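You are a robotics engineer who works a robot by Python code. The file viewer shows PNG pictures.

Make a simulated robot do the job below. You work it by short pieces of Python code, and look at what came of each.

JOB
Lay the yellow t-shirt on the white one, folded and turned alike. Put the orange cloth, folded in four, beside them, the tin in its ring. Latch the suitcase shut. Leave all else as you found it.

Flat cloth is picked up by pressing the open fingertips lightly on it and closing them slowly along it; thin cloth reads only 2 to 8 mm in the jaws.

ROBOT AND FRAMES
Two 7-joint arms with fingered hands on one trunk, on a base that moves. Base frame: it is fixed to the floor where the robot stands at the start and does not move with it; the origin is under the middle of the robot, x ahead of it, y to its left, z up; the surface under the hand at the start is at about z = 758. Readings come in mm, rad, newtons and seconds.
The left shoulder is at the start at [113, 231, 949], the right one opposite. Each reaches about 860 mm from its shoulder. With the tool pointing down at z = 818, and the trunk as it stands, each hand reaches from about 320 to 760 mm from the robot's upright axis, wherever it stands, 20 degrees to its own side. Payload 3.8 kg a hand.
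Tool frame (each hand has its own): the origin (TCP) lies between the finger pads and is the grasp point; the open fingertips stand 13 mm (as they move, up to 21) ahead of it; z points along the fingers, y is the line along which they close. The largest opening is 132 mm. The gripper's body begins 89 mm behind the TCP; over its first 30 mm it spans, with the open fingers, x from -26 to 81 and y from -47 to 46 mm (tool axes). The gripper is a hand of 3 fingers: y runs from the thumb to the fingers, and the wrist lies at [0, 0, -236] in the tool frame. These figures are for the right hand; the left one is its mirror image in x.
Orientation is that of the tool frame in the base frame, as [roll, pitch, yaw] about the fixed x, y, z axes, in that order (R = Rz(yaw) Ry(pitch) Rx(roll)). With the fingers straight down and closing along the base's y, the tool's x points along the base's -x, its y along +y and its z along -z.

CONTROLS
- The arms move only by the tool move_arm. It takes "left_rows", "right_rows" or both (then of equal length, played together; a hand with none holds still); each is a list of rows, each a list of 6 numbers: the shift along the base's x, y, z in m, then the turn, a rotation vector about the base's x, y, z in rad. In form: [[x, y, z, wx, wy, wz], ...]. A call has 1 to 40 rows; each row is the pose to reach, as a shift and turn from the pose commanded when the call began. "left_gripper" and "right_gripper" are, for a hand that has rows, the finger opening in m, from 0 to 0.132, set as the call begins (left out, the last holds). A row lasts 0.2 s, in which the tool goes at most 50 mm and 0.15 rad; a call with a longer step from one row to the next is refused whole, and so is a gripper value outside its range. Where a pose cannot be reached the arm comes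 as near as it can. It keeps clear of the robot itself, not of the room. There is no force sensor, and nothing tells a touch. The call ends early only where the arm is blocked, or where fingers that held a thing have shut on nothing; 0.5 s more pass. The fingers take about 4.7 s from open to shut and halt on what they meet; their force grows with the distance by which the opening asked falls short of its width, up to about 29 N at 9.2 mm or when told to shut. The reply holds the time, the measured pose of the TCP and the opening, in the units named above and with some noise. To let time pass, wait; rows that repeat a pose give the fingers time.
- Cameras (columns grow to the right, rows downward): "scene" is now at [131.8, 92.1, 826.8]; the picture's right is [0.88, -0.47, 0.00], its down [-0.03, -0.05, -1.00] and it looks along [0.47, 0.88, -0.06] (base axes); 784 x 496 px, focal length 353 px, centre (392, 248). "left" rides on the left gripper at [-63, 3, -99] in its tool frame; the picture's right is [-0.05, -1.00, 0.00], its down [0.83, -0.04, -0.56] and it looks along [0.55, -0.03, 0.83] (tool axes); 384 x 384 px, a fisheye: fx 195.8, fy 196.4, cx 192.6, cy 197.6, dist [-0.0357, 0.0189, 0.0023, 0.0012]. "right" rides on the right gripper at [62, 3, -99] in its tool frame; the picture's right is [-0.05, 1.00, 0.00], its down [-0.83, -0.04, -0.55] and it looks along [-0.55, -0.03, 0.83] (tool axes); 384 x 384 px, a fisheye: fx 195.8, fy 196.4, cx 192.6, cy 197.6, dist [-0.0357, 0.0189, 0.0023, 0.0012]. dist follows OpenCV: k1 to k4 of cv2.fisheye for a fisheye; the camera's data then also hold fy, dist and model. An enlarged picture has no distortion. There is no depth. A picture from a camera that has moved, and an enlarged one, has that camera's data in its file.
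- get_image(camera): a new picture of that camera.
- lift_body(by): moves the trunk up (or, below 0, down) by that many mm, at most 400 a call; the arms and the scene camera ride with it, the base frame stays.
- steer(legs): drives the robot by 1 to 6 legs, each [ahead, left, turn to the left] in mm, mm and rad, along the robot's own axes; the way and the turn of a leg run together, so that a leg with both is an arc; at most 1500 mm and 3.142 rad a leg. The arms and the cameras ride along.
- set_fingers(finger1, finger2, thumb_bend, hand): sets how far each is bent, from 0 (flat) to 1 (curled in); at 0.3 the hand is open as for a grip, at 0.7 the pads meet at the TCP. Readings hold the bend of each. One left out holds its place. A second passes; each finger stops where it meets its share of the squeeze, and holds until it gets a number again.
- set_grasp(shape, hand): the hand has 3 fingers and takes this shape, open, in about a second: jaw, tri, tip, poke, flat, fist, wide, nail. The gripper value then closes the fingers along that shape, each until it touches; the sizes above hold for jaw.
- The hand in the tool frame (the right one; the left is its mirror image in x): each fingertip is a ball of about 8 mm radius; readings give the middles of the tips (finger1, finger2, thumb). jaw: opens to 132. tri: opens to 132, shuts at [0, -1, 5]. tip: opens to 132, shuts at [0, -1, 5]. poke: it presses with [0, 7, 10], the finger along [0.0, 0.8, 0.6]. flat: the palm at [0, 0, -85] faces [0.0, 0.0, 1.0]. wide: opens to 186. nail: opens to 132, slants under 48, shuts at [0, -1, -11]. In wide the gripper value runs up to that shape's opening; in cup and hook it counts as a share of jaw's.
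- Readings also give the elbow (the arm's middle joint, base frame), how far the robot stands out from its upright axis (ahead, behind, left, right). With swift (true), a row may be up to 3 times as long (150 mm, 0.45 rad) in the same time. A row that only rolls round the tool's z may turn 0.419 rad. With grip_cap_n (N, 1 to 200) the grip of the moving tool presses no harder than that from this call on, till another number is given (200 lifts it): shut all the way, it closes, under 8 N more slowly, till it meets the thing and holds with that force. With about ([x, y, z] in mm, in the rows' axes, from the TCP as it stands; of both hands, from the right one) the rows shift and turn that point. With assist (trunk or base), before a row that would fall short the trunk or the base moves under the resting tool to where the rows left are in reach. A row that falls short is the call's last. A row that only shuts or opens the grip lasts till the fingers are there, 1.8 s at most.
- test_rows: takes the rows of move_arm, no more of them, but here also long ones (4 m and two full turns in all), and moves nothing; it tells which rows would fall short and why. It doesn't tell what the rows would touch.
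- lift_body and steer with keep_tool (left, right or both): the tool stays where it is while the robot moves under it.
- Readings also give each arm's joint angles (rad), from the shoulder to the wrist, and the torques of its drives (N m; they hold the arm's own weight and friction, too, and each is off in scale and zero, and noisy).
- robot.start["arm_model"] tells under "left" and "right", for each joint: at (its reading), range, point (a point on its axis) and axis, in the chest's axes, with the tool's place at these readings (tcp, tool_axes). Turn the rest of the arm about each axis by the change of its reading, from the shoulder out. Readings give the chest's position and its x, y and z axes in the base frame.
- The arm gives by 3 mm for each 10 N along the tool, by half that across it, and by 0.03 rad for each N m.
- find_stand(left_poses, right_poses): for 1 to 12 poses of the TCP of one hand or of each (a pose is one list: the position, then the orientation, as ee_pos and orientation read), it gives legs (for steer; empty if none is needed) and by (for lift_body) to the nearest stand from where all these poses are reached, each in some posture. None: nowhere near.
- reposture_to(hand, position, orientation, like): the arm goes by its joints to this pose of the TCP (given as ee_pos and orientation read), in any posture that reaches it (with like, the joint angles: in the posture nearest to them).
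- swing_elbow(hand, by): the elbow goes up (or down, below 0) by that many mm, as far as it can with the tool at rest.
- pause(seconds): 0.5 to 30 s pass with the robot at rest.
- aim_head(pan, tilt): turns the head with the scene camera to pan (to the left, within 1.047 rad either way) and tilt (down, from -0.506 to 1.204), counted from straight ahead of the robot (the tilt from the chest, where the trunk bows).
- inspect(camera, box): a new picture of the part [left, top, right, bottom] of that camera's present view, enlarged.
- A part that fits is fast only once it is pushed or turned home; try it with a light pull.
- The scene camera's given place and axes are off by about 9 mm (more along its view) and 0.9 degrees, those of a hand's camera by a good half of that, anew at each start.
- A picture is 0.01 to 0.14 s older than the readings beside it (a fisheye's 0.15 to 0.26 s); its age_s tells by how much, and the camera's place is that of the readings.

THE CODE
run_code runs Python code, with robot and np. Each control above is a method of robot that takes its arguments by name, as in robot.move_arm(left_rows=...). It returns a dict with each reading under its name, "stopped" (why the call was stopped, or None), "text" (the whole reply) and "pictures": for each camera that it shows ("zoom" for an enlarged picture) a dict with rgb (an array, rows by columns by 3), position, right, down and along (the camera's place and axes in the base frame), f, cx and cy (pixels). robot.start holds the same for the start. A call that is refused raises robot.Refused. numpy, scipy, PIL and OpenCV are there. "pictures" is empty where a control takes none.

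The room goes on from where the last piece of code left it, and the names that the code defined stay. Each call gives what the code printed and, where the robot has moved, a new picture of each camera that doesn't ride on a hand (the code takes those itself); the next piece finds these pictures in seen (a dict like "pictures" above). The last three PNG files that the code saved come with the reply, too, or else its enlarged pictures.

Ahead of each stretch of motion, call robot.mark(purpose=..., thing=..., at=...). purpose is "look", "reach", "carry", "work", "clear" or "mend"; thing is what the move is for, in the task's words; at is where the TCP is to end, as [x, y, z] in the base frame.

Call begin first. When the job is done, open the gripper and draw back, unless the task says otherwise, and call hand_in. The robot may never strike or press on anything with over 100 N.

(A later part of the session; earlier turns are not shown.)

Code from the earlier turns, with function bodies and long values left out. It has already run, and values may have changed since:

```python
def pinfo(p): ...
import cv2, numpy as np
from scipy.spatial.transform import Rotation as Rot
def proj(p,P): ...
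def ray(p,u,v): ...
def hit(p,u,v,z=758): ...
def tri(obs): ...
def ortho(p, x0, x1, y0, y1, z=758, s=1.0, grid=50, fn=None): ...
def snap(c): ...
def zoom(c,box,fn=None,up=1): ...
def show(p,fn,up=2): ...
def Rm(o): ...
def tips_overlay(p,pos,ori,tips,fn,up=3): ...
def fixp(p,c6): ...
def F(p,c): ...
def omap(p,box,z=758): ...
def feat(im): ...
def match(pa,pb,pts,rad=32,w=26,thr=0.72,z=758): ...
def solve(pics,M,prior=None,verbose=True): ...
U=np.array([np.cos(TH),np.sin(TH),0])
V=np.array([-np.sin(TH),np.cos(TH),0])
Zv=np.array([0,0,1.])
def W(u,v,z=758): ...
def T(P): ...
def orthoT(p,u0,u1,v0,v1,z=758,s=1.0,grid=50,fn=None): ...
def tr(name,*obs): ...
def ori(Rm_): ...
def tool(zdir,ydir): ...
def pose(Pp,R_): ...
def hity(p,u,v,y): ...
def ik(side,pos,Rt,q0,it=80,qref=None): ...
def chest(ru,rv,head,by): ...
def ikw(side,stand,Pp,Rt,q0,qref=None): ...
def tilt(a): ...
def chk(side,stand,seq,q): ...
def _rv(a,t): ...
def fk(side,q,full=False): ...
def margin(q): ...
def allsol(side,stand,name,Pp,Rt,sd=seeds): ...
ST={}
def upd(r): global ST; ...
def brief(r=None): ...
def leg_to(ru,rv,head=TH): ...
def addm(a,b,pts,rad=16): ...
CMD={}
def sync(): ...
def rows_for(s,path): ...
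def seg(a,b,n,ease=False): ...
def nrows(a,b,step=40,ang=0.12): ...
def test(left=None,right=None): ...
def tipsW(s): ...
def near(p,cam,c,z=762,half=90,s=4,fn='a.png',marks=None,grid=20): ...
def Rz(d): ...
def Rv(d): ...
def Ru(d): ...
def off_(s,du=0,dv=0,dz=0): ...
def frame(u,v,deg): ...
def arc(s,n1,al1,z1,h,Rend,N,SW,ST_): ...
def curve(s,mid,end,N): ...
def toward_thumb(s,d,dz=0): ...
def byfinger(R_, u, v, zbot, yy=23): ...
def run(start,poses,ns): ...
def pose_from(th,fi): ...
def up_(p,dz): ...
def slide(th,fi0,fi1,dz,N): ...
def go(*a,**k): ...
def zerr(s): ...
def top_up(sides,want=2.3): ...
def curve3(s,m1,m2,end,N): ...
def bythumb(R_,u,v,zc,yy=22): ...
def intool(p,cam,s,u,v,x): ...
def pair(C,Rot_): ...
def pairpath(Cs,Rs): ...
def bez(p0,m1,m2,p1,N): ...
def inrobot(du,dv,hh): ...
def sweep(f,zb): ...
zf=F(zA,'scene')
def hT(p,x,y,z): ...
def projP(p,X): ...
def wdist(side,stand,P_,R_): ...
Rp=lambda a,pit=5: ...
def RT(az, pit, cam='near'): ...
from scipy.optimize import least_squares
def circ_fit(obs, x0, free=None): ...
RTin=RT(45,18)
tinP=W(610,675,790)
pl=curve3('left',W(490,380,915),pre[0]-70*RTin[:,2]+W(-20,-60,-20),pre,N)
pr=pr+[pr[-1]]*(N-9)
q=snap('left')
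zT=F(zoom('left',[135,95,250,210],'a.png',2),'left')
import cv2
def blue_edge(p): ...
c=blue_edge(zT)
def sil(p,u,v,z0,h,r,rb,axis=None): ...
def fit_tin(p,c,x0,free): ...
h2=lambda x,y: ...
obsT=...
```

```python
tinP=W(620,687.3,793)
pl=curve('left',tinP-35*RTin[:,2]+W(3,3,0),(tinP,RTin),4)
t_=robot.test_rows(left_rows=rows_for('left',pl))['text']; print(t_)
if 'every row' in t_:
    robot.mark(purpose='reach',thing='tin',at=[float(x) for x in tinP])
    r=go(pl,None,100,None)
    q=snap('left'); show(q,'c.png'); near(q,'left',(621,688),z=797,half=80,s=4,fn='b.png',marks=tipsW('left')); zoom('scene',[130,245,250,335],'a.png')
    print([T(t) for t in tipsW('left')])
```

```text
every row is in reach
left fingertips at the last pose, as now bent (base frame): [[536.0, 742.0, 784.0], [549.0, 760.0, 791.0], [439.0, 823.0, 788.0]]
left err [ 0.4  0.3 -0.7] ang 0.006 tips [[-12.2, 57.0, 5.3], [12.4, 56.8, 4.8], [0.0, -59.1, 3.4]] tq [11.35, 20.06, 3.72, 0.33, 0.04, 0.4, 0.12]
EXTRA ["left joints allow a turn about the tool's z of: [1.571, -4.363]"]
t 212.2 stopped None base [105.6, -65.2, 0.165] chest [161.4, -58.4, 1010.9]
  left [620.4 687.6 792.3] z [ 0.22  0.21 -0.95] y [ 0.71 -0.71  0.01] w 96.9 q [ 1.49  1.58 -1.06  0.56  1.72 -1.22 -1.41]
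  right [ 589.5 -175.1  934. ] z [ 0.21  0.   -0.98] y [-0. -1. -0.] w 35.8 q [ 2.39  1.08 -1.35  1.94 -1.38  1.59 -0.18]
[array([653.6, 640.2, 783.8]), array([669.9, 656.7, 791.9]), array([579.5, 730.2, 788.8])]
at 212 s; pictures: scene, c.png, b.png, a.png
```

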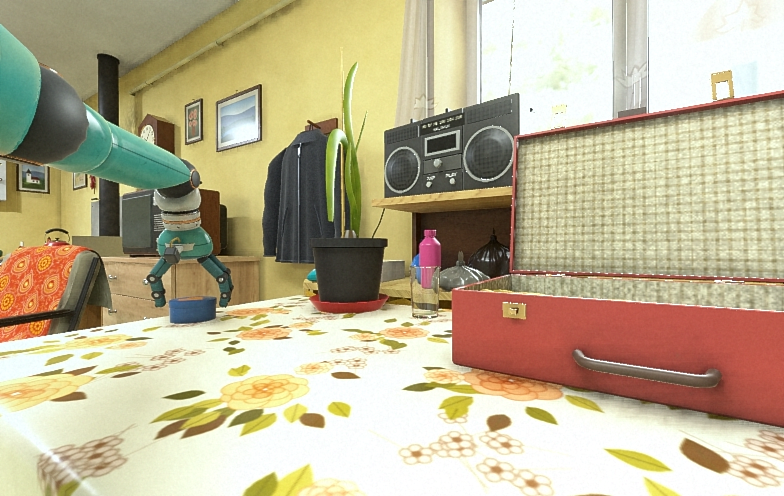

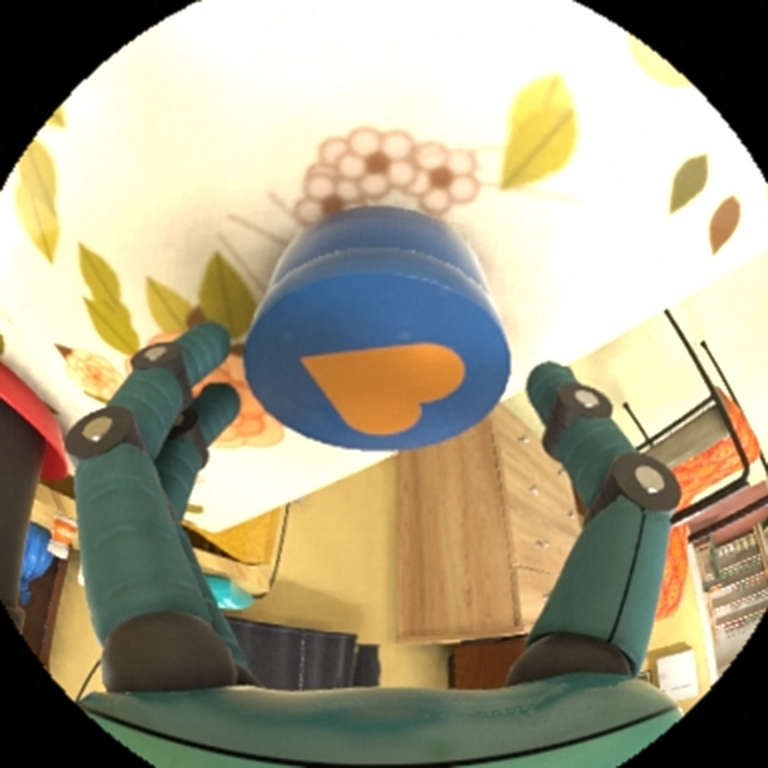

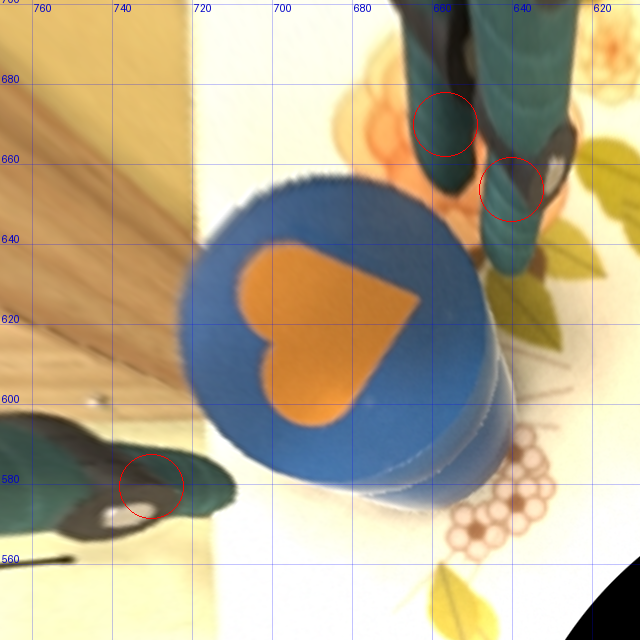

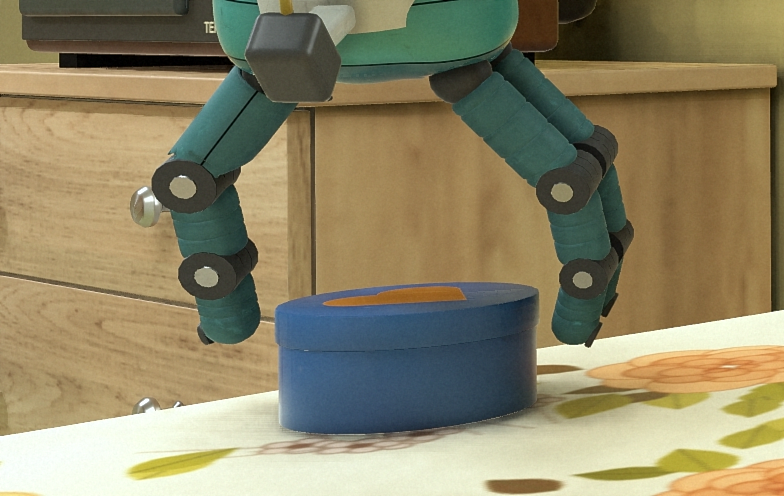

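```python
g=(CMD['left'][0]+W(-0.3,-0.8,-2),RTin)
r=go([g]*5,None,0,None,grip_cap_n=15)
print([T(t) for t in tipsW('left')])
q=snap('left'); show(q,'c.png'); zoom('scene',[130,245,250,335],'a.png')
```

```text
left err [ 0.4  0.9 -0.2] ang 0.006 tips [[-11.6, 44.9, 5.1], [11.6, 42.9, 4.5], [-0.6, -51.3, 4.5]] tq [12.29, 19.71, 3.55, -0.36, -0.06, 0.3, 0.14]
EXTRA ["left joints allow a turn about the tool's z of: [1.571, -4.363]"]
t 213.6 stopped None base [105.6, -65.2, 0.165] chest [161.5, -58.4, 1010.9]
  left [620.1 687.4 790.8] z [ 0.22  0.21 -0.95] y [ 0.71 -0.71  0.01] w 76.2 q [ 1.48  1.58 -1.06  0.56  1.73 -1.22 -1.4 ]
  right [ 589.5 -175.1  933.9] z [ 0.21  0.   -0.98] y [-0. -1. -0.] w 35.8 q [ 2.39  1.08 -1.35  1.94 -1.38  1.59 -0.18]
[array([645.1, 648.9, 782.6]), array([659.2, 665.7, 790.3]), array([584.5, 724.3, 786.1])]
at 214 s; pictures: scene, c.png, a.png
```

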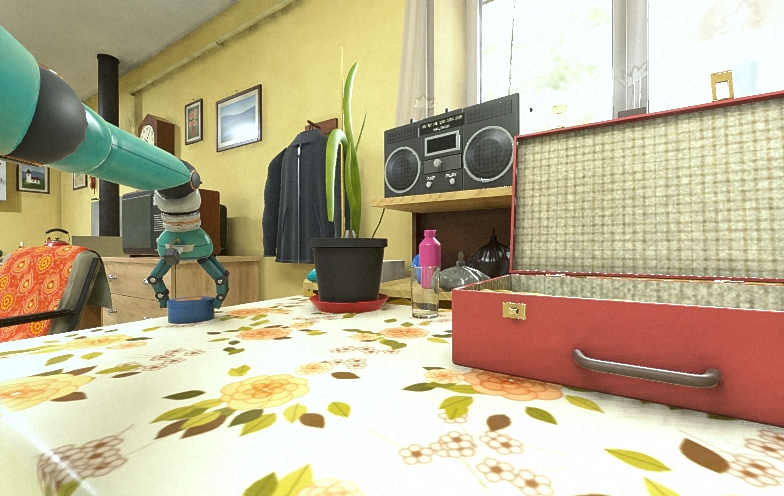

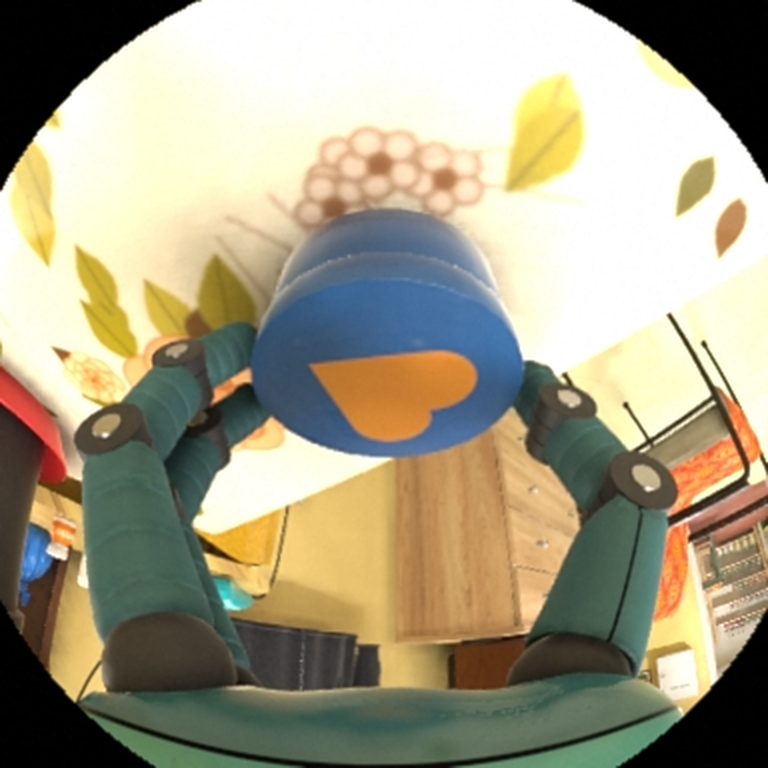

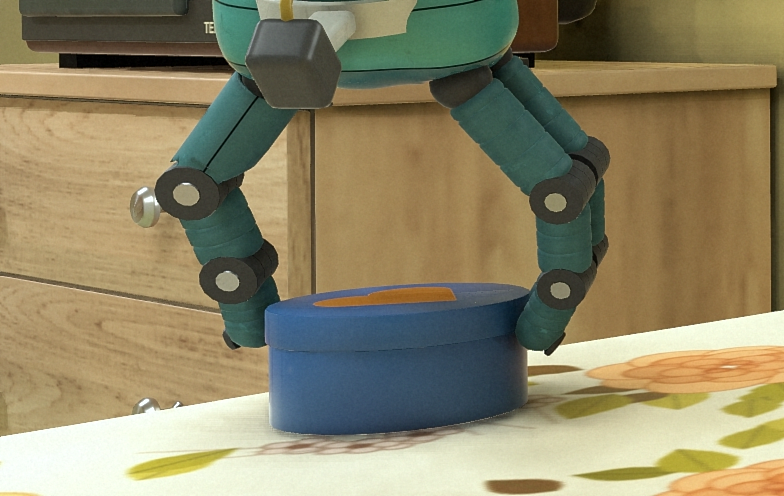

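```python
robot.mark(purpose='carry',thing='tin',at=[float(x) for x in W(853,-131,797)])
e1=(W(560,360,915),RT(22,18))
pl=run(CMD['left'],[up_(CMD['left'],10)],[1]); CM=CMD['left']; CMD['left']=pl[-1]
pl+=curve3('left',W(615,680,880),W(570,520,915),e1,11); CMD['left']=CM
test(left=pl)
r=go(pl,None)
q=snap('left'); show(q,'c.png')
if ST['left_grip_width']>70 and not r['stopped']:
    r=upd(robot.steer(legs=[[0,0,-0.26]])); sync(); brief()
    q=snap('left'); show(q,'b.png')
```

```text
every row is in reach
left fingertips at the last pose, as now bent (base frame): [[504.0, 409.0, 906.0], [523.0, 423.0, 913.0], [463.0, 495.0, 910.0]]
left err [0.2 1.1 0.2] ang 0.007 tips [[-11.6, 43.4, 5.3], [11.5, 41.0, 5.0], [0.3, -47.9, 3.6]] tq [7.91, 11.59, 6.21, -1.45, -0.17, 0.32, 0.13]
EXTRA ["left joints allow a turn about the tool's z of: [2.269, -3.665]"]
t 216.5 stopped None base [105.6, -65.3, 0.165] chest [161.5, -58.3, 1011.9]
  left [560.2 361.1 915.2] z [ 0.29  0.12 -0.95] y [ 0.38 -0.93 -0.  ] w 72.8 q [ 1.54  2.09 -0.83  2.05  1.74 -1.36 -0.66]
  right [ 589.6 -175.   933.8] z [ 0.21  0.   -0.98] y [-0. -1. -0.] w 35.8 q [ 2.38  1.08 -1.35  1.94 -1.39  1.58 -0.18]
t 217.6 stopped None base [108.3, -64.9, -0.092] chest [162.2, -72.5, 1012.0]
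  left [659.2 226.8 914.6] z [ 0.31  0.04 -0.95] y [ 0.13 -0.99 -0.  ] w 72.8 q [ 1.54  2.09 -0.83  2.05  1.74 -1.36 -0.66]
  right [ 550.3 -298.9  933.6] z [ 0.21 -0.05 -0.98] y [-0.26 -0.97 -0.01] w 35.8 q [ 2.38  1.08 -1.35  1.94 -1.39  1.58 -0.18]
at 218 s; pictures: scene, c.png, b.png
```

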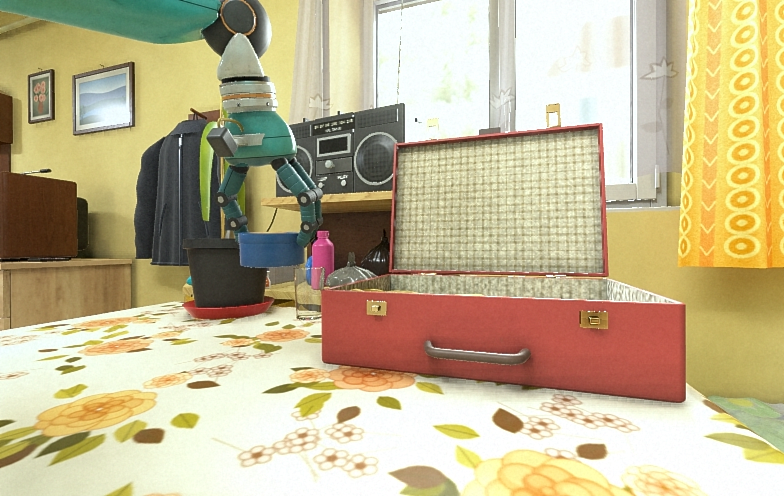

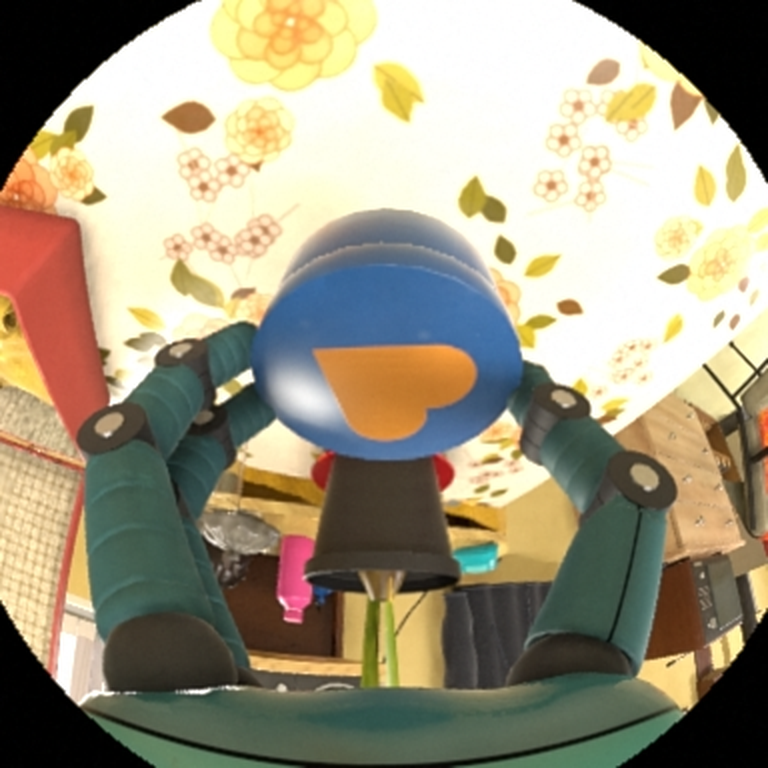

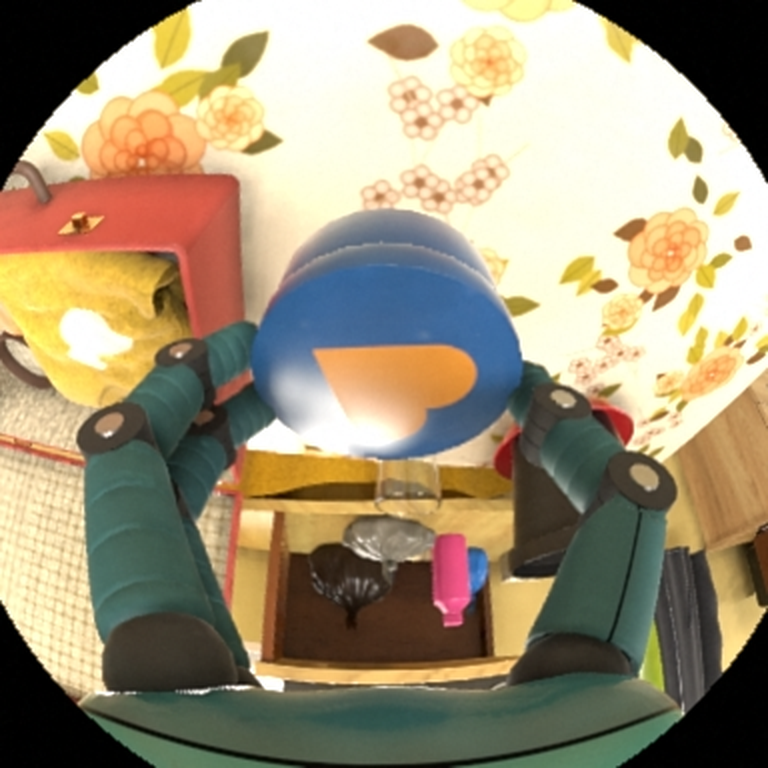

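```python
zT2=F(zoom('left',[115,90,275,250],'a.png',2),'left')
zS2=F(zoom('scene',[205,190,345,280],'b.png',1),'scene')
zoom('left',[0,90,130,220],'c.png',2)
pC=snap('scene'); zlid2=F(zoom('scene',[385,90,615,235]),'scene')
```

```text
at 218 s; pictures: a.png, b.png, c.png
```

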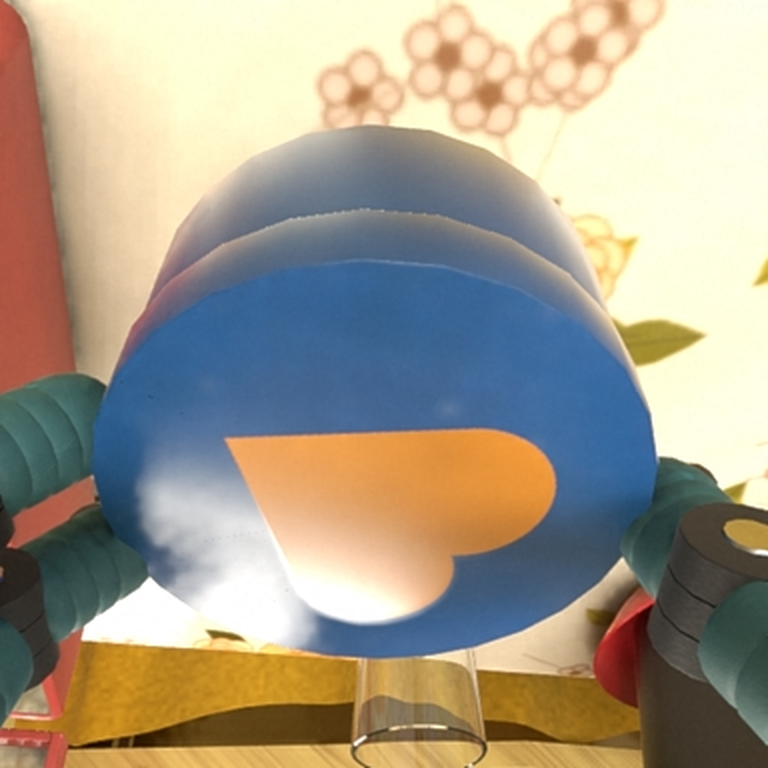

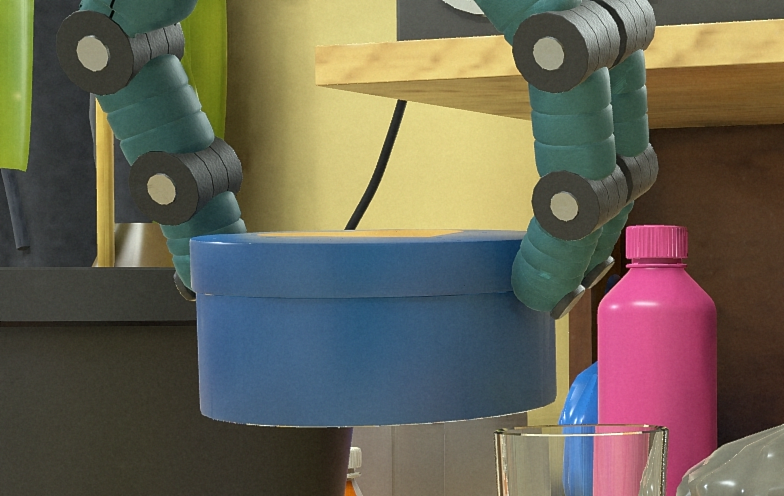

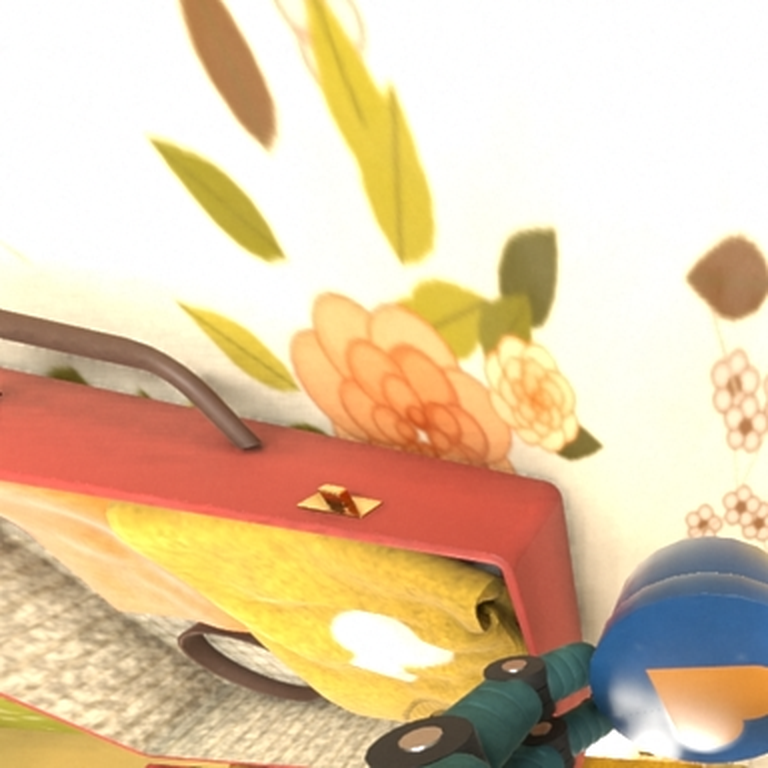

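```python
def tin_pose_fit(obs,c0,r=39.8,rb=39.0,h=39.0,hb=12.3):
    th=np.linspace(0,2*np.pi,721)
    def frame(x):
        R_=Rot.from_rotvec(x[3]*U+x[4]*V).as_matrix(); return W(*x[:3]),R_
    def res(x):
        c,R_=frame(x); out=[]
        for p,(px,py),k in obs:
            lev,rr={'t':(0,r),'b':(-hb,r),'0':(-h,rb)}[k]
            C=c+(R_@(rr*(np.cos(th)[:,None]*U+np.sin(th)[:,None]*V)+lev*Zv).T).T
            d=ray(p,px,py); d=d/np.linalg.norm(d); o=np.asarray(p['position']); w=C-o; dist=np.linalg.norm(w-(w@d)[:,None]*d,axis=1)
            n=R_@Zv; cc=c+lev*n; X=o+d*((cc-o)@n)/(d@n); out.append(np.sign(np.linalg.norm(X-cc)-rr)*dist.min())
        return out
    s_=least_squares(res,list(c0)+[0.01,0.01],x_scale=[1,1,1,.02,.02],diff_step=None,jac='3-point')
    c,R_=frame(s_.x); return c,R_@Zv,np.round(s_.fun,1)
o2=[(zT2,h2(*xy),'t') for xy in [(93,450),(658,460),(380,657),(390,260),(200,612),(560,608),(200,305),(560,308)]]+\
   [(zT2,h2(*xy),'0') for xy in [(375,125),(260,155),(490,153),(190,215),(560,206)]]+[(zT2,h2(*xy),'b') for xy in [(370,209),(250,230),(500,234)]]
Lp,LR=np.array(ST['left_ee_pos']),Rm(ST['left_orientation'])
c,n,rs=tin_pose_fit(o2,T(Lp)+np.array([0,0,5]))
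print(T(c),np.round([n@U,n@V,n[2]],3),rs); cT=LR.T@(c-Lp); nT=LR.T@n; print('tool frame',np.round(cT,1),np.round(nT,3))
# same fit for the tin as it stood on the table (bias of the method)
o1=[(p_,xy,{'zt':'t','z0':'0','zb':'b'}[k]) for p_,xy,k,_ in obsT]
c1,n1,rs=tin_pose_fit(o1,[621,688,797]); print(T(c1),np.round([n1@U,n1@V,n1[2]],3),rs)
o3=[(zS2,xy,'t') for xy in [(191,237),(300,237),(450,235),(400,229),(300,230)]]+[(zS2,xy,'0') for xy in [(201,413),(300,426),(450,421),(554,400)]]+[(zS2,xy,'b') for xy in [(300,297),(450,294)]]
c3,n3,rs=tin_pose_fit(o3,T(c)); print(T(c3),np.round([n3@U,n3@V,n3[2]],3),rs)
```

```text
[657.8 229.7 918.5] [-0.067 -0.021  0.997] [ 0.4  0.1 -0.1  0.1 -0.1 -0.3 -0.1  0.2 -0.1 -0.2 -0.2 -0.1  0.2 -0.2
  0.2 -0.3]
tool frame [ 0.3 -3.1 -4. ] [ 0.242  0.012 -0.97 ]
[620.4 688.1 798. ] [0.008 0.017 1.   ] [ 0.4 -0.2  0.1  0.7  0.1 -0.4 -0.8  0.1 -0.2 -0.1  0.1 -0.2  0.3  0.2
 -0.1  0.1]
[614.8 195.5 916.4] [-0.007  0.019  1.   ] [ 0.7  0.2  0.4 -1.3 -1.3  1.  -0.1  0.3  0.9  1.4  1.6]
at 218 s; pictures: none, as the robot has not moved
```

```python
RR=RT(-35,14)
def tin_to(u,v,zb,R_=None):
    R_=RR if R_ is None else R_
    return (W(u,v,zb)-R_@(cT-39*nT),R_)
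hov=tin_to(850,-129,828)
pl=curve3('left',W(720,100,925),hov[0]+W(-12,25,65),hov,13)
print([np.round(T(x[0])) for x in pl[::2]])
t_=robot.test_rows(left_rows=rows_for('left',pl+[tin_to(857,-133,758)]))['text']; print(t_)
if 'every row' in t_:
    r=go(pl,None)
    q=snap('left'); show(q,'c.png'); near(q,'left',(850,-130),z=780,half=80,s=4,fn='b.png',marks=tipsW('left'))
    zR=F(zoom('left',[110,50,280,220],'a.png',2),'left')
```

```text
[array([674., 196., 917.]), array([708., 129., 920.]), array([745.,  60., 920.]), array([781.,  -7., 916.]), array([812., -65., 906.]), array([ 836., -109.,  888.]), array([ 848., -132.,  863.])]
every row is in reach
left fingertips at the last pose, as now bent (base frame): [[838.0, -21.0, 785.0], [859.0, -29.0, 791.0], [887.0, 57.0, 789.0]]
left err [-0.6 -0.2 -0.6] ang 0.006 tips [[-11.6, 43.4, 5.3], [11.5, 41.0, 5.0], [0.3, -47.9, 3.6]] tq [27.42, 8.07, 4.62, 2.16, -0.08, 0.34, 0.16]
EXTRA ["left joints allow a turn about the tool's z of: [1.571, -4.538]"]
t 221.2 stopped None base [108.3, -64.9, -0.092] chest [162.0, -72.1, 1011.9]
  left [ 848.  -132.5  862.4] z [ 0.2  -0.14 -0.97] y [-0.57 -0.82  0.01] w 72.8 q [ 2.03  0.71 -0.94  0.82  1.29 -1.58 -1.4 ]
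  right [ 550.4 -298.3  933.6] z [ 0.21 -0.05 -0.98] y [-0.26 -0.97 -0.  ] w 35.8 q [ 2.38  1.08 -1.35  1.94 -1.39  1.58 -0.18]
at 221 s; pictures: scene, c.png, b.png, a.png
```

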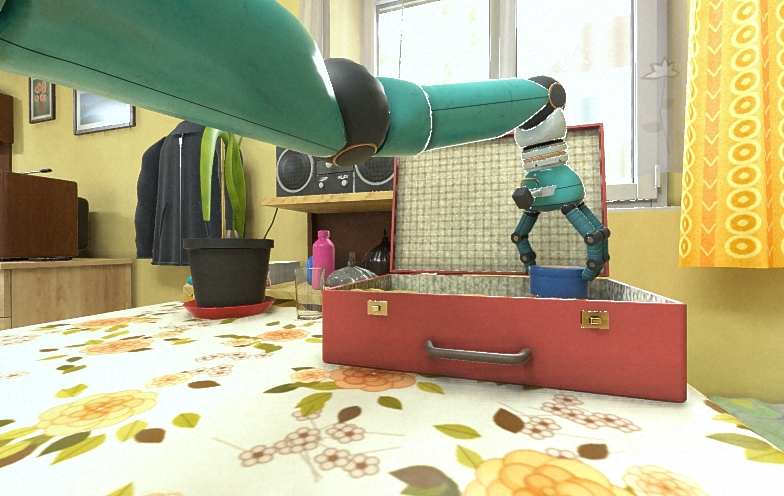

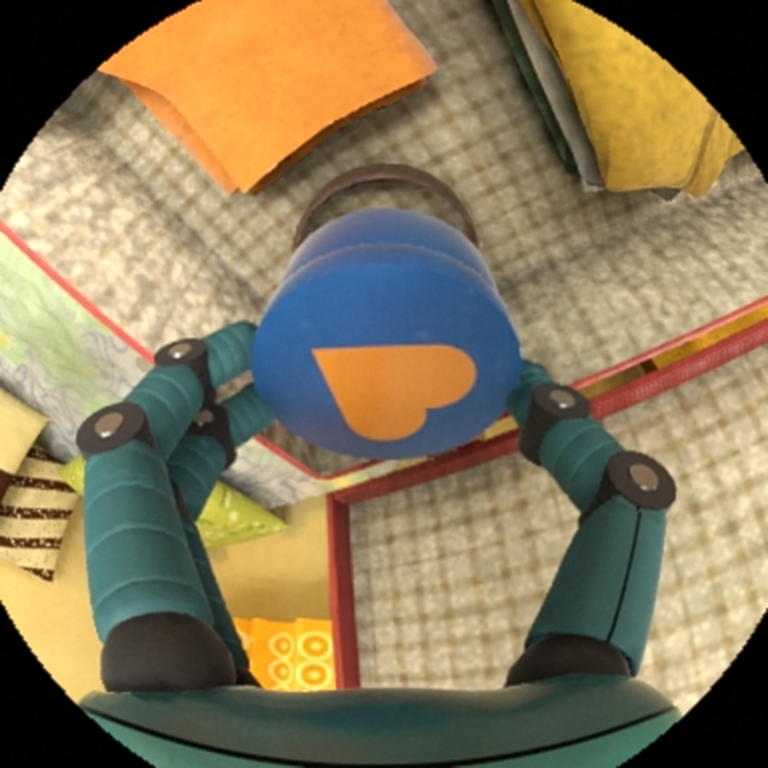

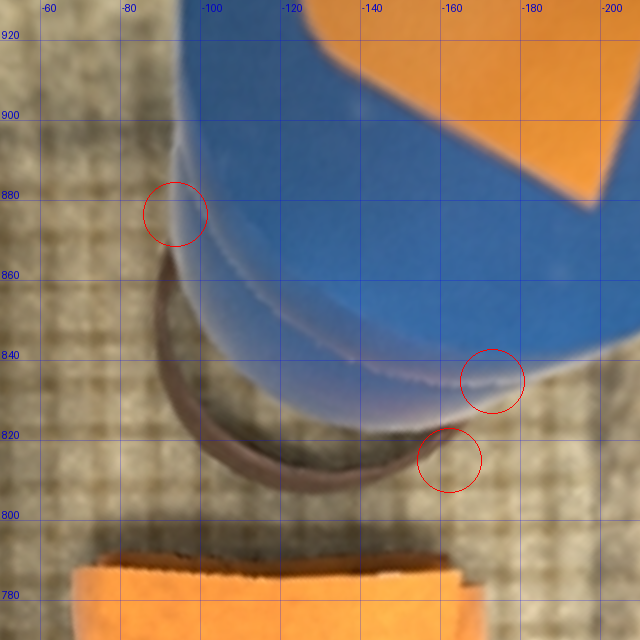

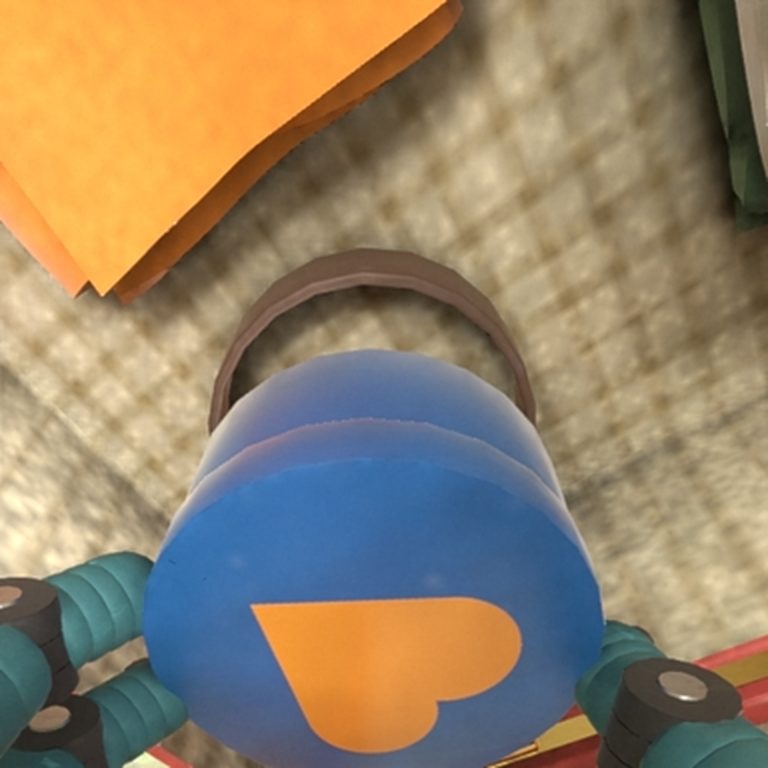

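```python
oR=[(zR,h2(*xy),'zt','ri') for xy in [(370,285),(300,302),(250,344),(230,400),(440,299),(495,343),(517,400)]]+\
   [(zR,h2(*xy),'z0','ro') for xy in [(375,248),(315,259),(270,287),(440,263),(485,297)]]+\
   [(zR,h2(*xy),'zt','ro') for xy in [(209,420),(535,415),(370,274)]]
for z0 in (758,762,766):
    print(z0,circ_fit(oR,dict(u=853,v=-133,ri=42.5,ro=46,zt=780,z0=z0),['u','v','ri','ro','zt']))
# ring as the head saw it from above
oS=[(zf,h2(*xy),'zt','ro') for xy in [(757,329),(634,381),(882,383),(760,438)]]+[(zf,h2(760,483),'z0','ro'),(zf,h2(757,373),'z0','ri')]
print(circ_fit(oS,dict(u=853,v=-133,ri=42.5,ro=46,zt=780,z0=762),['u','v','ri','ro','zt']))
Lp,LR=np.array(ST['left_ee_pos']),Rm(ST['left_orientation'])
o4=[(zR,h2(*xy),'t') for xy in [(143,620),(606,620),(375,457),(200,720),(560,722),(220,500),(530,503)]]+[(zR,h2(*xy),'0') for xy in [(375,349),(280,372),(470,370)]]+[(zR,h2(370,418),'b')]
c,n,rs=tin_pose_fit(o4,T(Lp)+np.array([0,0,5])); print(T(c),T(c-39*n),np.round([n@U,n@V],3),rs)
```

```text
758 ({'u': np.float64(856.2), 'v': np.float64(-134.0), 'ri': np.float64(41.9), 'ro': np.float64(45.2), 'zt': np.float64(775.4)}, array([ 0.1,  0.3,  0.3, -1. ,  0.3,  0.4, -0.5, -0.1, -0.1,  0. ,  0. ,
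       -0.1,  0.6,  0.3, -0.8]))
762 ({'u': np.float64(854.5), 'v': np.float64(-132.9), 'ri': np.float64(41.0), 'ro': np.float64(44.2), 'zt': np.float64(779.0)}, array([ 0.1,  0.3,  0.3, -0.9,  0.3,  0.4, -0.5, -0.1, -0.1,  0. ,  0. ,
       -0.1,  0.6,  0.3, -0.8]))
766 ({'u': np.float64(852.9), 'v': np.float64(-131.9), 'ri': np.float64(40.1), 'ro': np.float64(43.3), 'zt': np.float64(782.6)}, array([ 0.1,  0.3,  0.3, -0.9,  0.3,  0.4, -0.5, -0.1, -0. ,  0.1,  0. ,
       -0.1,  0.6,  0.3, -0.8]))
({'u': np.float64(853.3), 'v': np.float64(-131.4), 'ri': np.float64(41.9), 'ro': np.float64(45.5), 'zt': np.float64(779.7)}, array([-0.2,  0.1,  0.1, -0.2,  0. ,  0.1]))
[ 848.9 -129.1  866.3] [ 849.6 -128.2  827.3] [-0.017 -0.024] [ 0.5  0.2  0.2 -0.5  0.1 -0.2  0.2 -0.1  0.2 -0.1 -0.3]
at 221 s; pictures: none, as the robot has not moved
```

```python
lc=F(q,'left')
print('right rim inner',T(hit(lc,75/2,287/2,843)),T(hit(lc,150/2,357/2,843)),'back rim',T(hit(lc,600/2,370/2,843)))
tgt=(CMD['left'][0]+W(855.4-849.6,-133.5+128.2,784-827.3),RR)
pl=curve('left',tgt[0]+25*Zv,tgt,3)
r=go(pl,None)
q=snap('left'); show(q,'c.png'); zR2=F(zoom('left',[110,60,280,230],'a.png',2),'left')
```

```text
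right rim inner [ 761.6 -211.   843. ] [ 804.6 -213.1  843. ] back rim [907.4 -64.3 843. ]
left err [-1.  -0.  -0.9] ang 0.006 tips [[-11.6, 43.4, 5.3], [11.5, 41.0, 5.0], [0.3, -47.9, 3.6]] tq [28.01, 9.44, 5.08, 2.36, -0.07, 0.38, 0.14]
EXTRA ["left joints allow a turn about the tool's z of: [1.571, -4.538]"]
t 222.2 stopped None base [108.3, -64.8, -0.092] chest [162.2, -72.0, 1011.9]
  left [ 853.4 -137.6  818.8] z [ 0.2  -0.14 -0.97] y [-0.57 -0.82  0.01] w 72.8 q [ 1.97  0.68 -0.95  0.79  1.26 -1.51 -1.41]
  right [ 550.6 -298.2  933.6] z [ 0.21 -0.05 -0.98] y [-0.26 -0.97 -0.  ] w 35.8 q [ 2.38  1.08 -1.35  1.94 -1.39  1.58 -0.18]
at 222 s; pictures: scene, c.png, a.png
```

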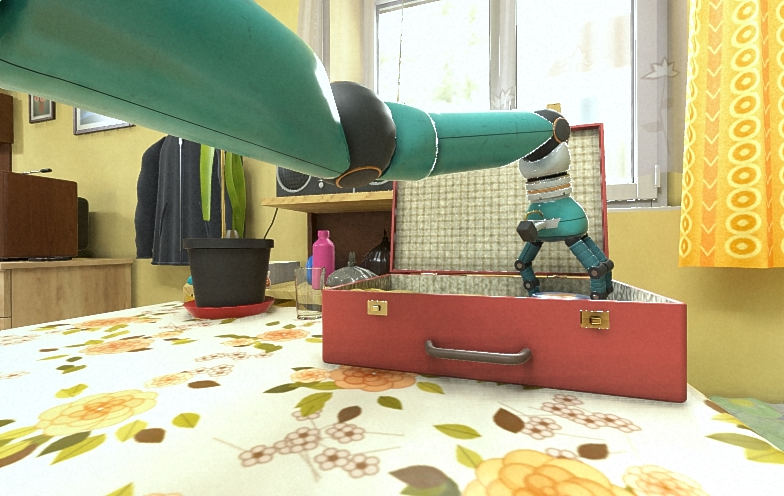

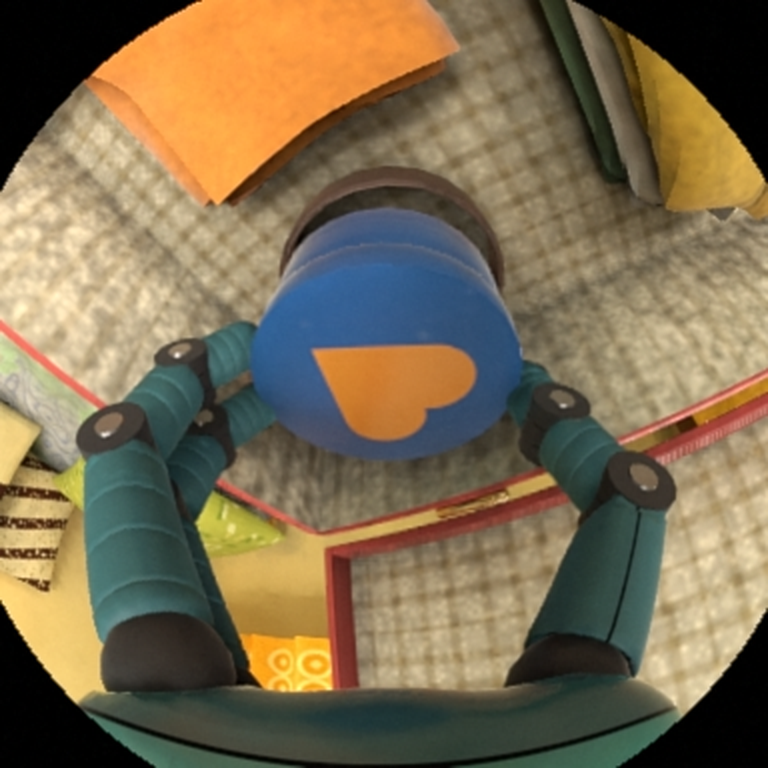

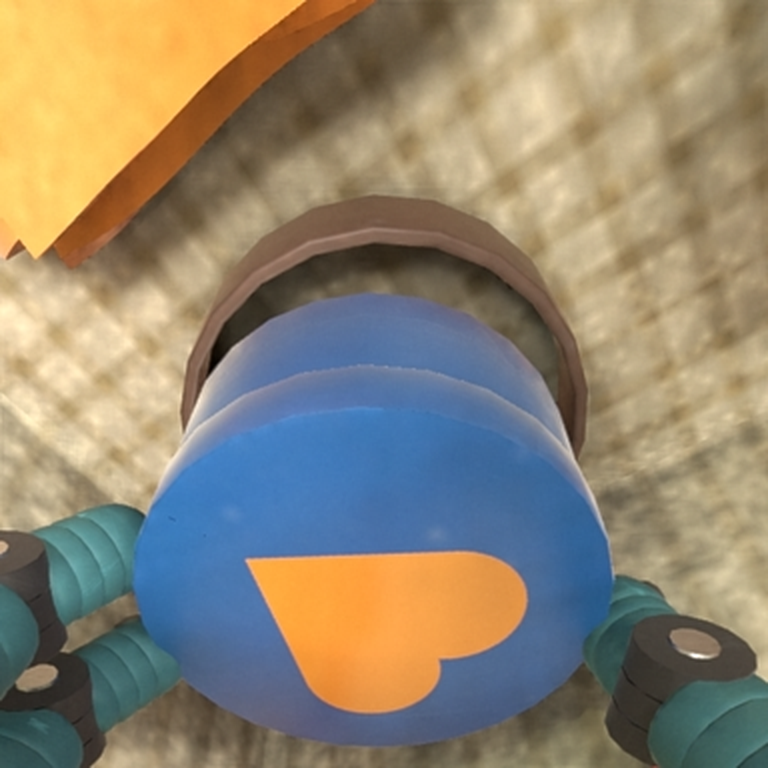

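```python
oR2=[(zR2,h2(*xy),'zt','ri') for xy in [(375,243),(310,257),(255,289),(215,335),(440,250),(490,272),(535,308),(562,360)]]+\
   [(zR2,h2(*xy),'z0','ro') for xy in [(378,195),(315,207),(260,240),(440,202),(490,224),(530,260)]]+\
   [(zR2,h2(*xy),'zt','ro') for xy in [(181,405),(589,400),(375,229)]]
for z0 in (758,762): print(z0,circ_fit(oR2,dict(u=853,v=-133,ri=42.5,ro=46,zt=780,z0=z0),['u','v','ri','ro','zt']))
print('both',circ_fit(oR+oR2,dict(u=853,v=-133,ri=42.5,ro=46,zt=780,z0=760)))
Lp,LR=np.array(ST['left_ee_pos']),Rm(ST['left_orientation'])
o5=[(zR2,h2(*xy),'t') for xy in [(133,570),(613,580),(375,407),(375,745),(200,695),(560,693),(220,445),(530,452)]]+[(zR2,h2(*xy),'0') for xy in [(375,293),(280,316),(470,316)]]+[(zR2,h2(370,365),'b')]
c,n,rs=tin_pose_fit(o5,T(Lp)+np.array([0,0,5])); print(T(c),T(c-39*n),np.round([n@U,n@V],3),rs)
```

```text
758 ({'u': np.float64(852.2), 'v': np.float64(-130.4), 'ri': np.float64(40.2), 'ro': np.float64(42.8), 'zt': np.float64(776.0)}, array([ 0.1,  0.1,  0.1,  0.1,  0.1, -0.1,  0.1, -0.5, -0.1,  0. , -0.1,
        0. ,  0.1,  0. , -0.1,  0.4, -0.3]))
762 ({'u': np.float64(850.4), 'v': np.float64(-129.3), 'ri': np.float64(39.2), 'ro': np.float64(41.6), 'zt': np.float64(779.4)}, array([ 0.2,  0.1,  0.1,  0.1,  0.1, -0.1,  0.1, -0.6, -0.1,  0.1, -0.1,
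        0.1,  0.2,  0.1, -0.2,  0.3, -0.3]))
both ({'u': np.float64(855.8), 'v': np.float64(-133.2), 'ri': np.float64(42.1), 'ro': np.float64(45.0), 'zt': np.float64(772.0), 'z0': np.float64(754.0)}, array([-1.7, -1.2, -0.4, -0.8, -1.5, -1.1, -1.2, -1.6, -1.2, -0.7, -1.5,
       -1.3,  1.7,  0.4, -2.3,  1.4,  1.2,  0.8,  0.4,  1.4,  1.2,  1.2,
        0.2,  1.1,  1. ,  0.5,  1.3,  1.3,  1. , -0.9,  0.5,  0.7]))
[ 853.9 -134.2  823.4] [ 854.6 -133.4  784.5] [-0.016 -0.021] [ 0.1 -0.1  0.3 -0.7  0.4  0.5  0.1  0.1  0.  -0.1 -0.2 -0.2]
at 222 s; pictures: none, as the robot has not moved
```

```python
z_off=zerr('left'); print(z_off, ST['left_joint torques'])
tgt=(CMD['left'][0]+W(0.8,0.6,-25),RR)
pl=run(CMD['left'],[(CMD['left'][0]+W(0.8,0.6,-6),RR),tgt],[1,4])
r=go(pl,None); print(zerr('left'))
q=snap('left'); zR3=F(zoom('left',[110,60,280,230],'a.png',2),'left')
```

```text
-0.9044902724109534 [28.01, 9.44, 5.08, 2.36, -0.07, 0.38, 0.14]
left err [-0.3 -0.3  1.9] ang 0.008 tips [[-11.6, 43.4, 5.3], [11.5, 41.0, 5.0], [0.3, -47.9, 3.6]] tq [24.07, 8.02, 4.03, 2.54, 0.14, 0.19, 0.04]
EXTRA ["left joints allow a turn about the tool's z of: [1.571, -4.538]"]
t 223.4 stopped None base [108.3, -64.8, -0.092] chest [161.7, -72.0, 1012.0]
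  left [ 854.9 -137.2  796.6] z [ 0.2  -0.15 -0.97] y [-0.57 -0.82  0.01] w 72.8 q [ 1.94  0.67 -0.94  0.78  1.25 -1.47 -1.42]
  right [ 550.1 -298.2  933.9] z [ 0.21 -0.05 -0.98] y [-0.26 -0.97 -0.  ] w 35.8 q [ 2.38  1.08 -1.35  1.94 -1.39  1.58 -0.18]
1.8955097275891148
at 223 s; pictures: scene, a.png
```

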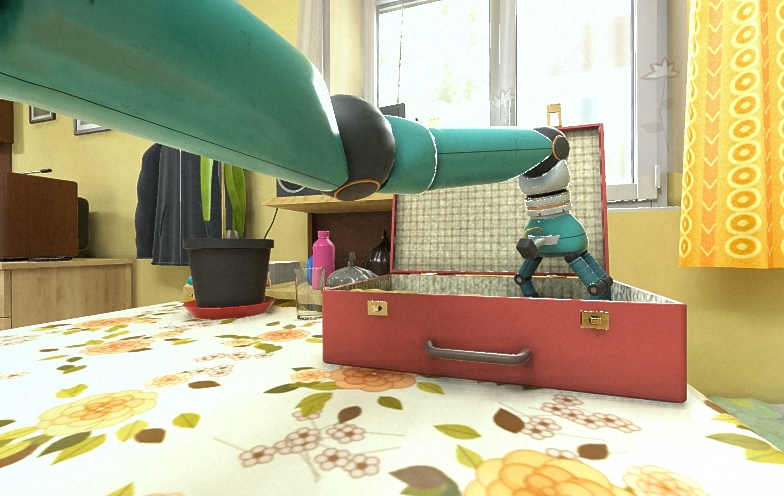

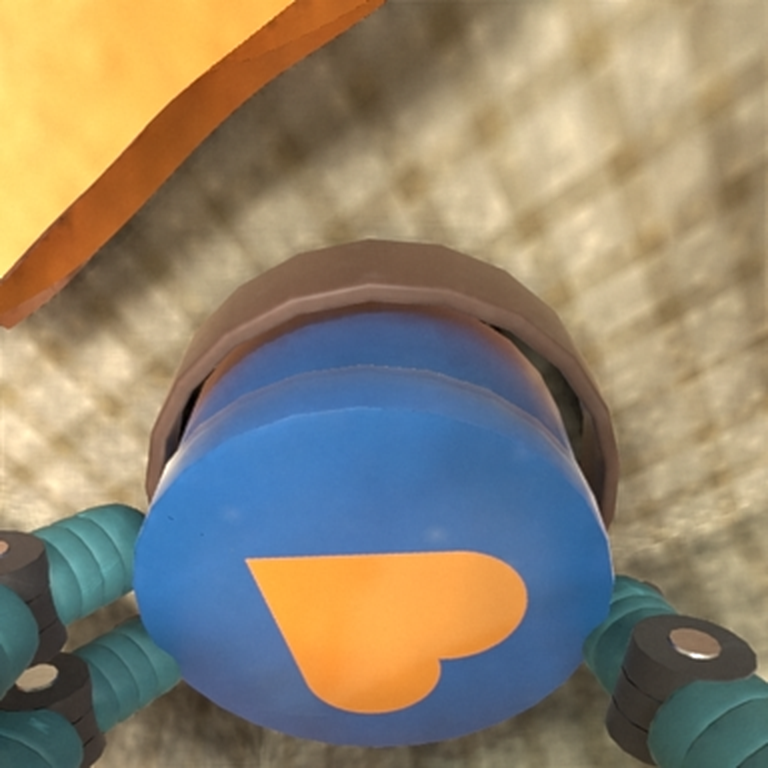

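```python
oR3=[(zR3,h2(*xy),'zt','ri') for xy in [(372,303),(295,318),(232,350),(185,405),(445,309),(510,333),(560,378),(592,435)]]+\
   [(zR3,h2(*xy),'z0','ro') for xy in [(372,239),(305,253),(240,288),(445,245),(505,272),(555,318)]]+\
   [(zR3,h2(*xy),'zt','ro') for xy in [(146,485),(620,478),(372,284)]]
print(circ_fit(oR3,dict(u=853,v=-133,ri=41.9,ro=45.3,zt=778,z0=760),['u','v','zt','z0']))
print(circ_fit(oR3,dict(u=853,v=-133,ri=41.9,ro=45.3,zt=778,z0=762),['u','v','zt','ri','ro']))
print([T(t) for t in tipsW('left')])
```

```text
({'u': np.float64(856.0), 'v': np.float64(-132.3), 'zt': np.float64(774.9), 'z0': np.float64(758.6)}, array([ 0.1,  0.1,  0.3,  0.1,  0.2,  0.4, -0.1, -0.2,  0.1, -0.1, -0.2,
        0.3,  0. , -0.4, -0.1,  0.2, -0.6]))
({'u': np.float64(853.1), 'v': np.float64(-130.6), 'zt': np.float64(779.5), 'ri': np.float64(40.4), 'ro': np.float64(43.2)}, array([ 0.1,  0.1,  0.2, -0.1,  0.1,  0.3, -0.2, -0.3,  0. , -0.2, -0.2,
        0.3,  0.1, -0.3,  0.1,  0.4, -0.2]))
[array([ 821.8, -167.2,  788.9]), array([ 841.5, -177.9,  794.9]), array([883.2, -98.6, 792.9])]
at 223 s; pictures: none, as the robot has not moved
```

```python
a=up_(CMD['left'],2.5)
pl=[a,a,a]+run(a,[up_(a,14),(a[0]+W(-8,6,55),RR),(a[0]+W(-35,40,120),RT(-22,20))],[1,2,3])
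robot.mark(purpose='clear',thing='tin',at=[float(x) for x in pl[-1][0]])
test(left=pl)
r=go(pl,None,91,None)
q=snap('left'); show(q,'c.png'); qL_up=q
orthoT(F(q,'left'),640,930,-230,170,z=790,s=2.5,fn='b.png')
zoom('left',[130,110,290,270],'a.png',2)
```

```text
every row is in reach
left fingertips at the last pose, as now bent (base frame): [[805.0, 6.0, 908.0], [828.0, 3.0, 916.0], [835.0, 93.0, 913.0]]
left err [-1.1  0.4 -0.4] ang 0.002 tips [[-11.9, 52.8, 4.9], [12.3, 52.7, 5.4], [0.0, -54.9, 4.0]] tq [25.1, 7.68, 5.62, 1.45, -0.07, 0.27, 0.1]
EXTRA ["left joints allow a turn about the tool's z of: [1.92, -4.189]"]
t 225.6 stopped None base [108.3, -64.8, -0.092] chest [162.1, -71.9, 1011.1]
  left [819.1 -96.6 916.8] z [ 0.32 -0.13 -0.94] y [-0.38 -0.93  0.  ] w 87.4 q [ 2.    0.93 -0.91  1.25  1.27 -1.65 -0.98]
  right [ 550.4 -298.3  933.6] z [ 0.21 -0.05 -0.98] y [-0.26 -0.97 -0.01] w 35.8 q [ 2.38  1.08 -1.35  1.94 -1.39  1.58 -0.18]
at 226 s; pictures: scene, c.png, b.png, a.png
```

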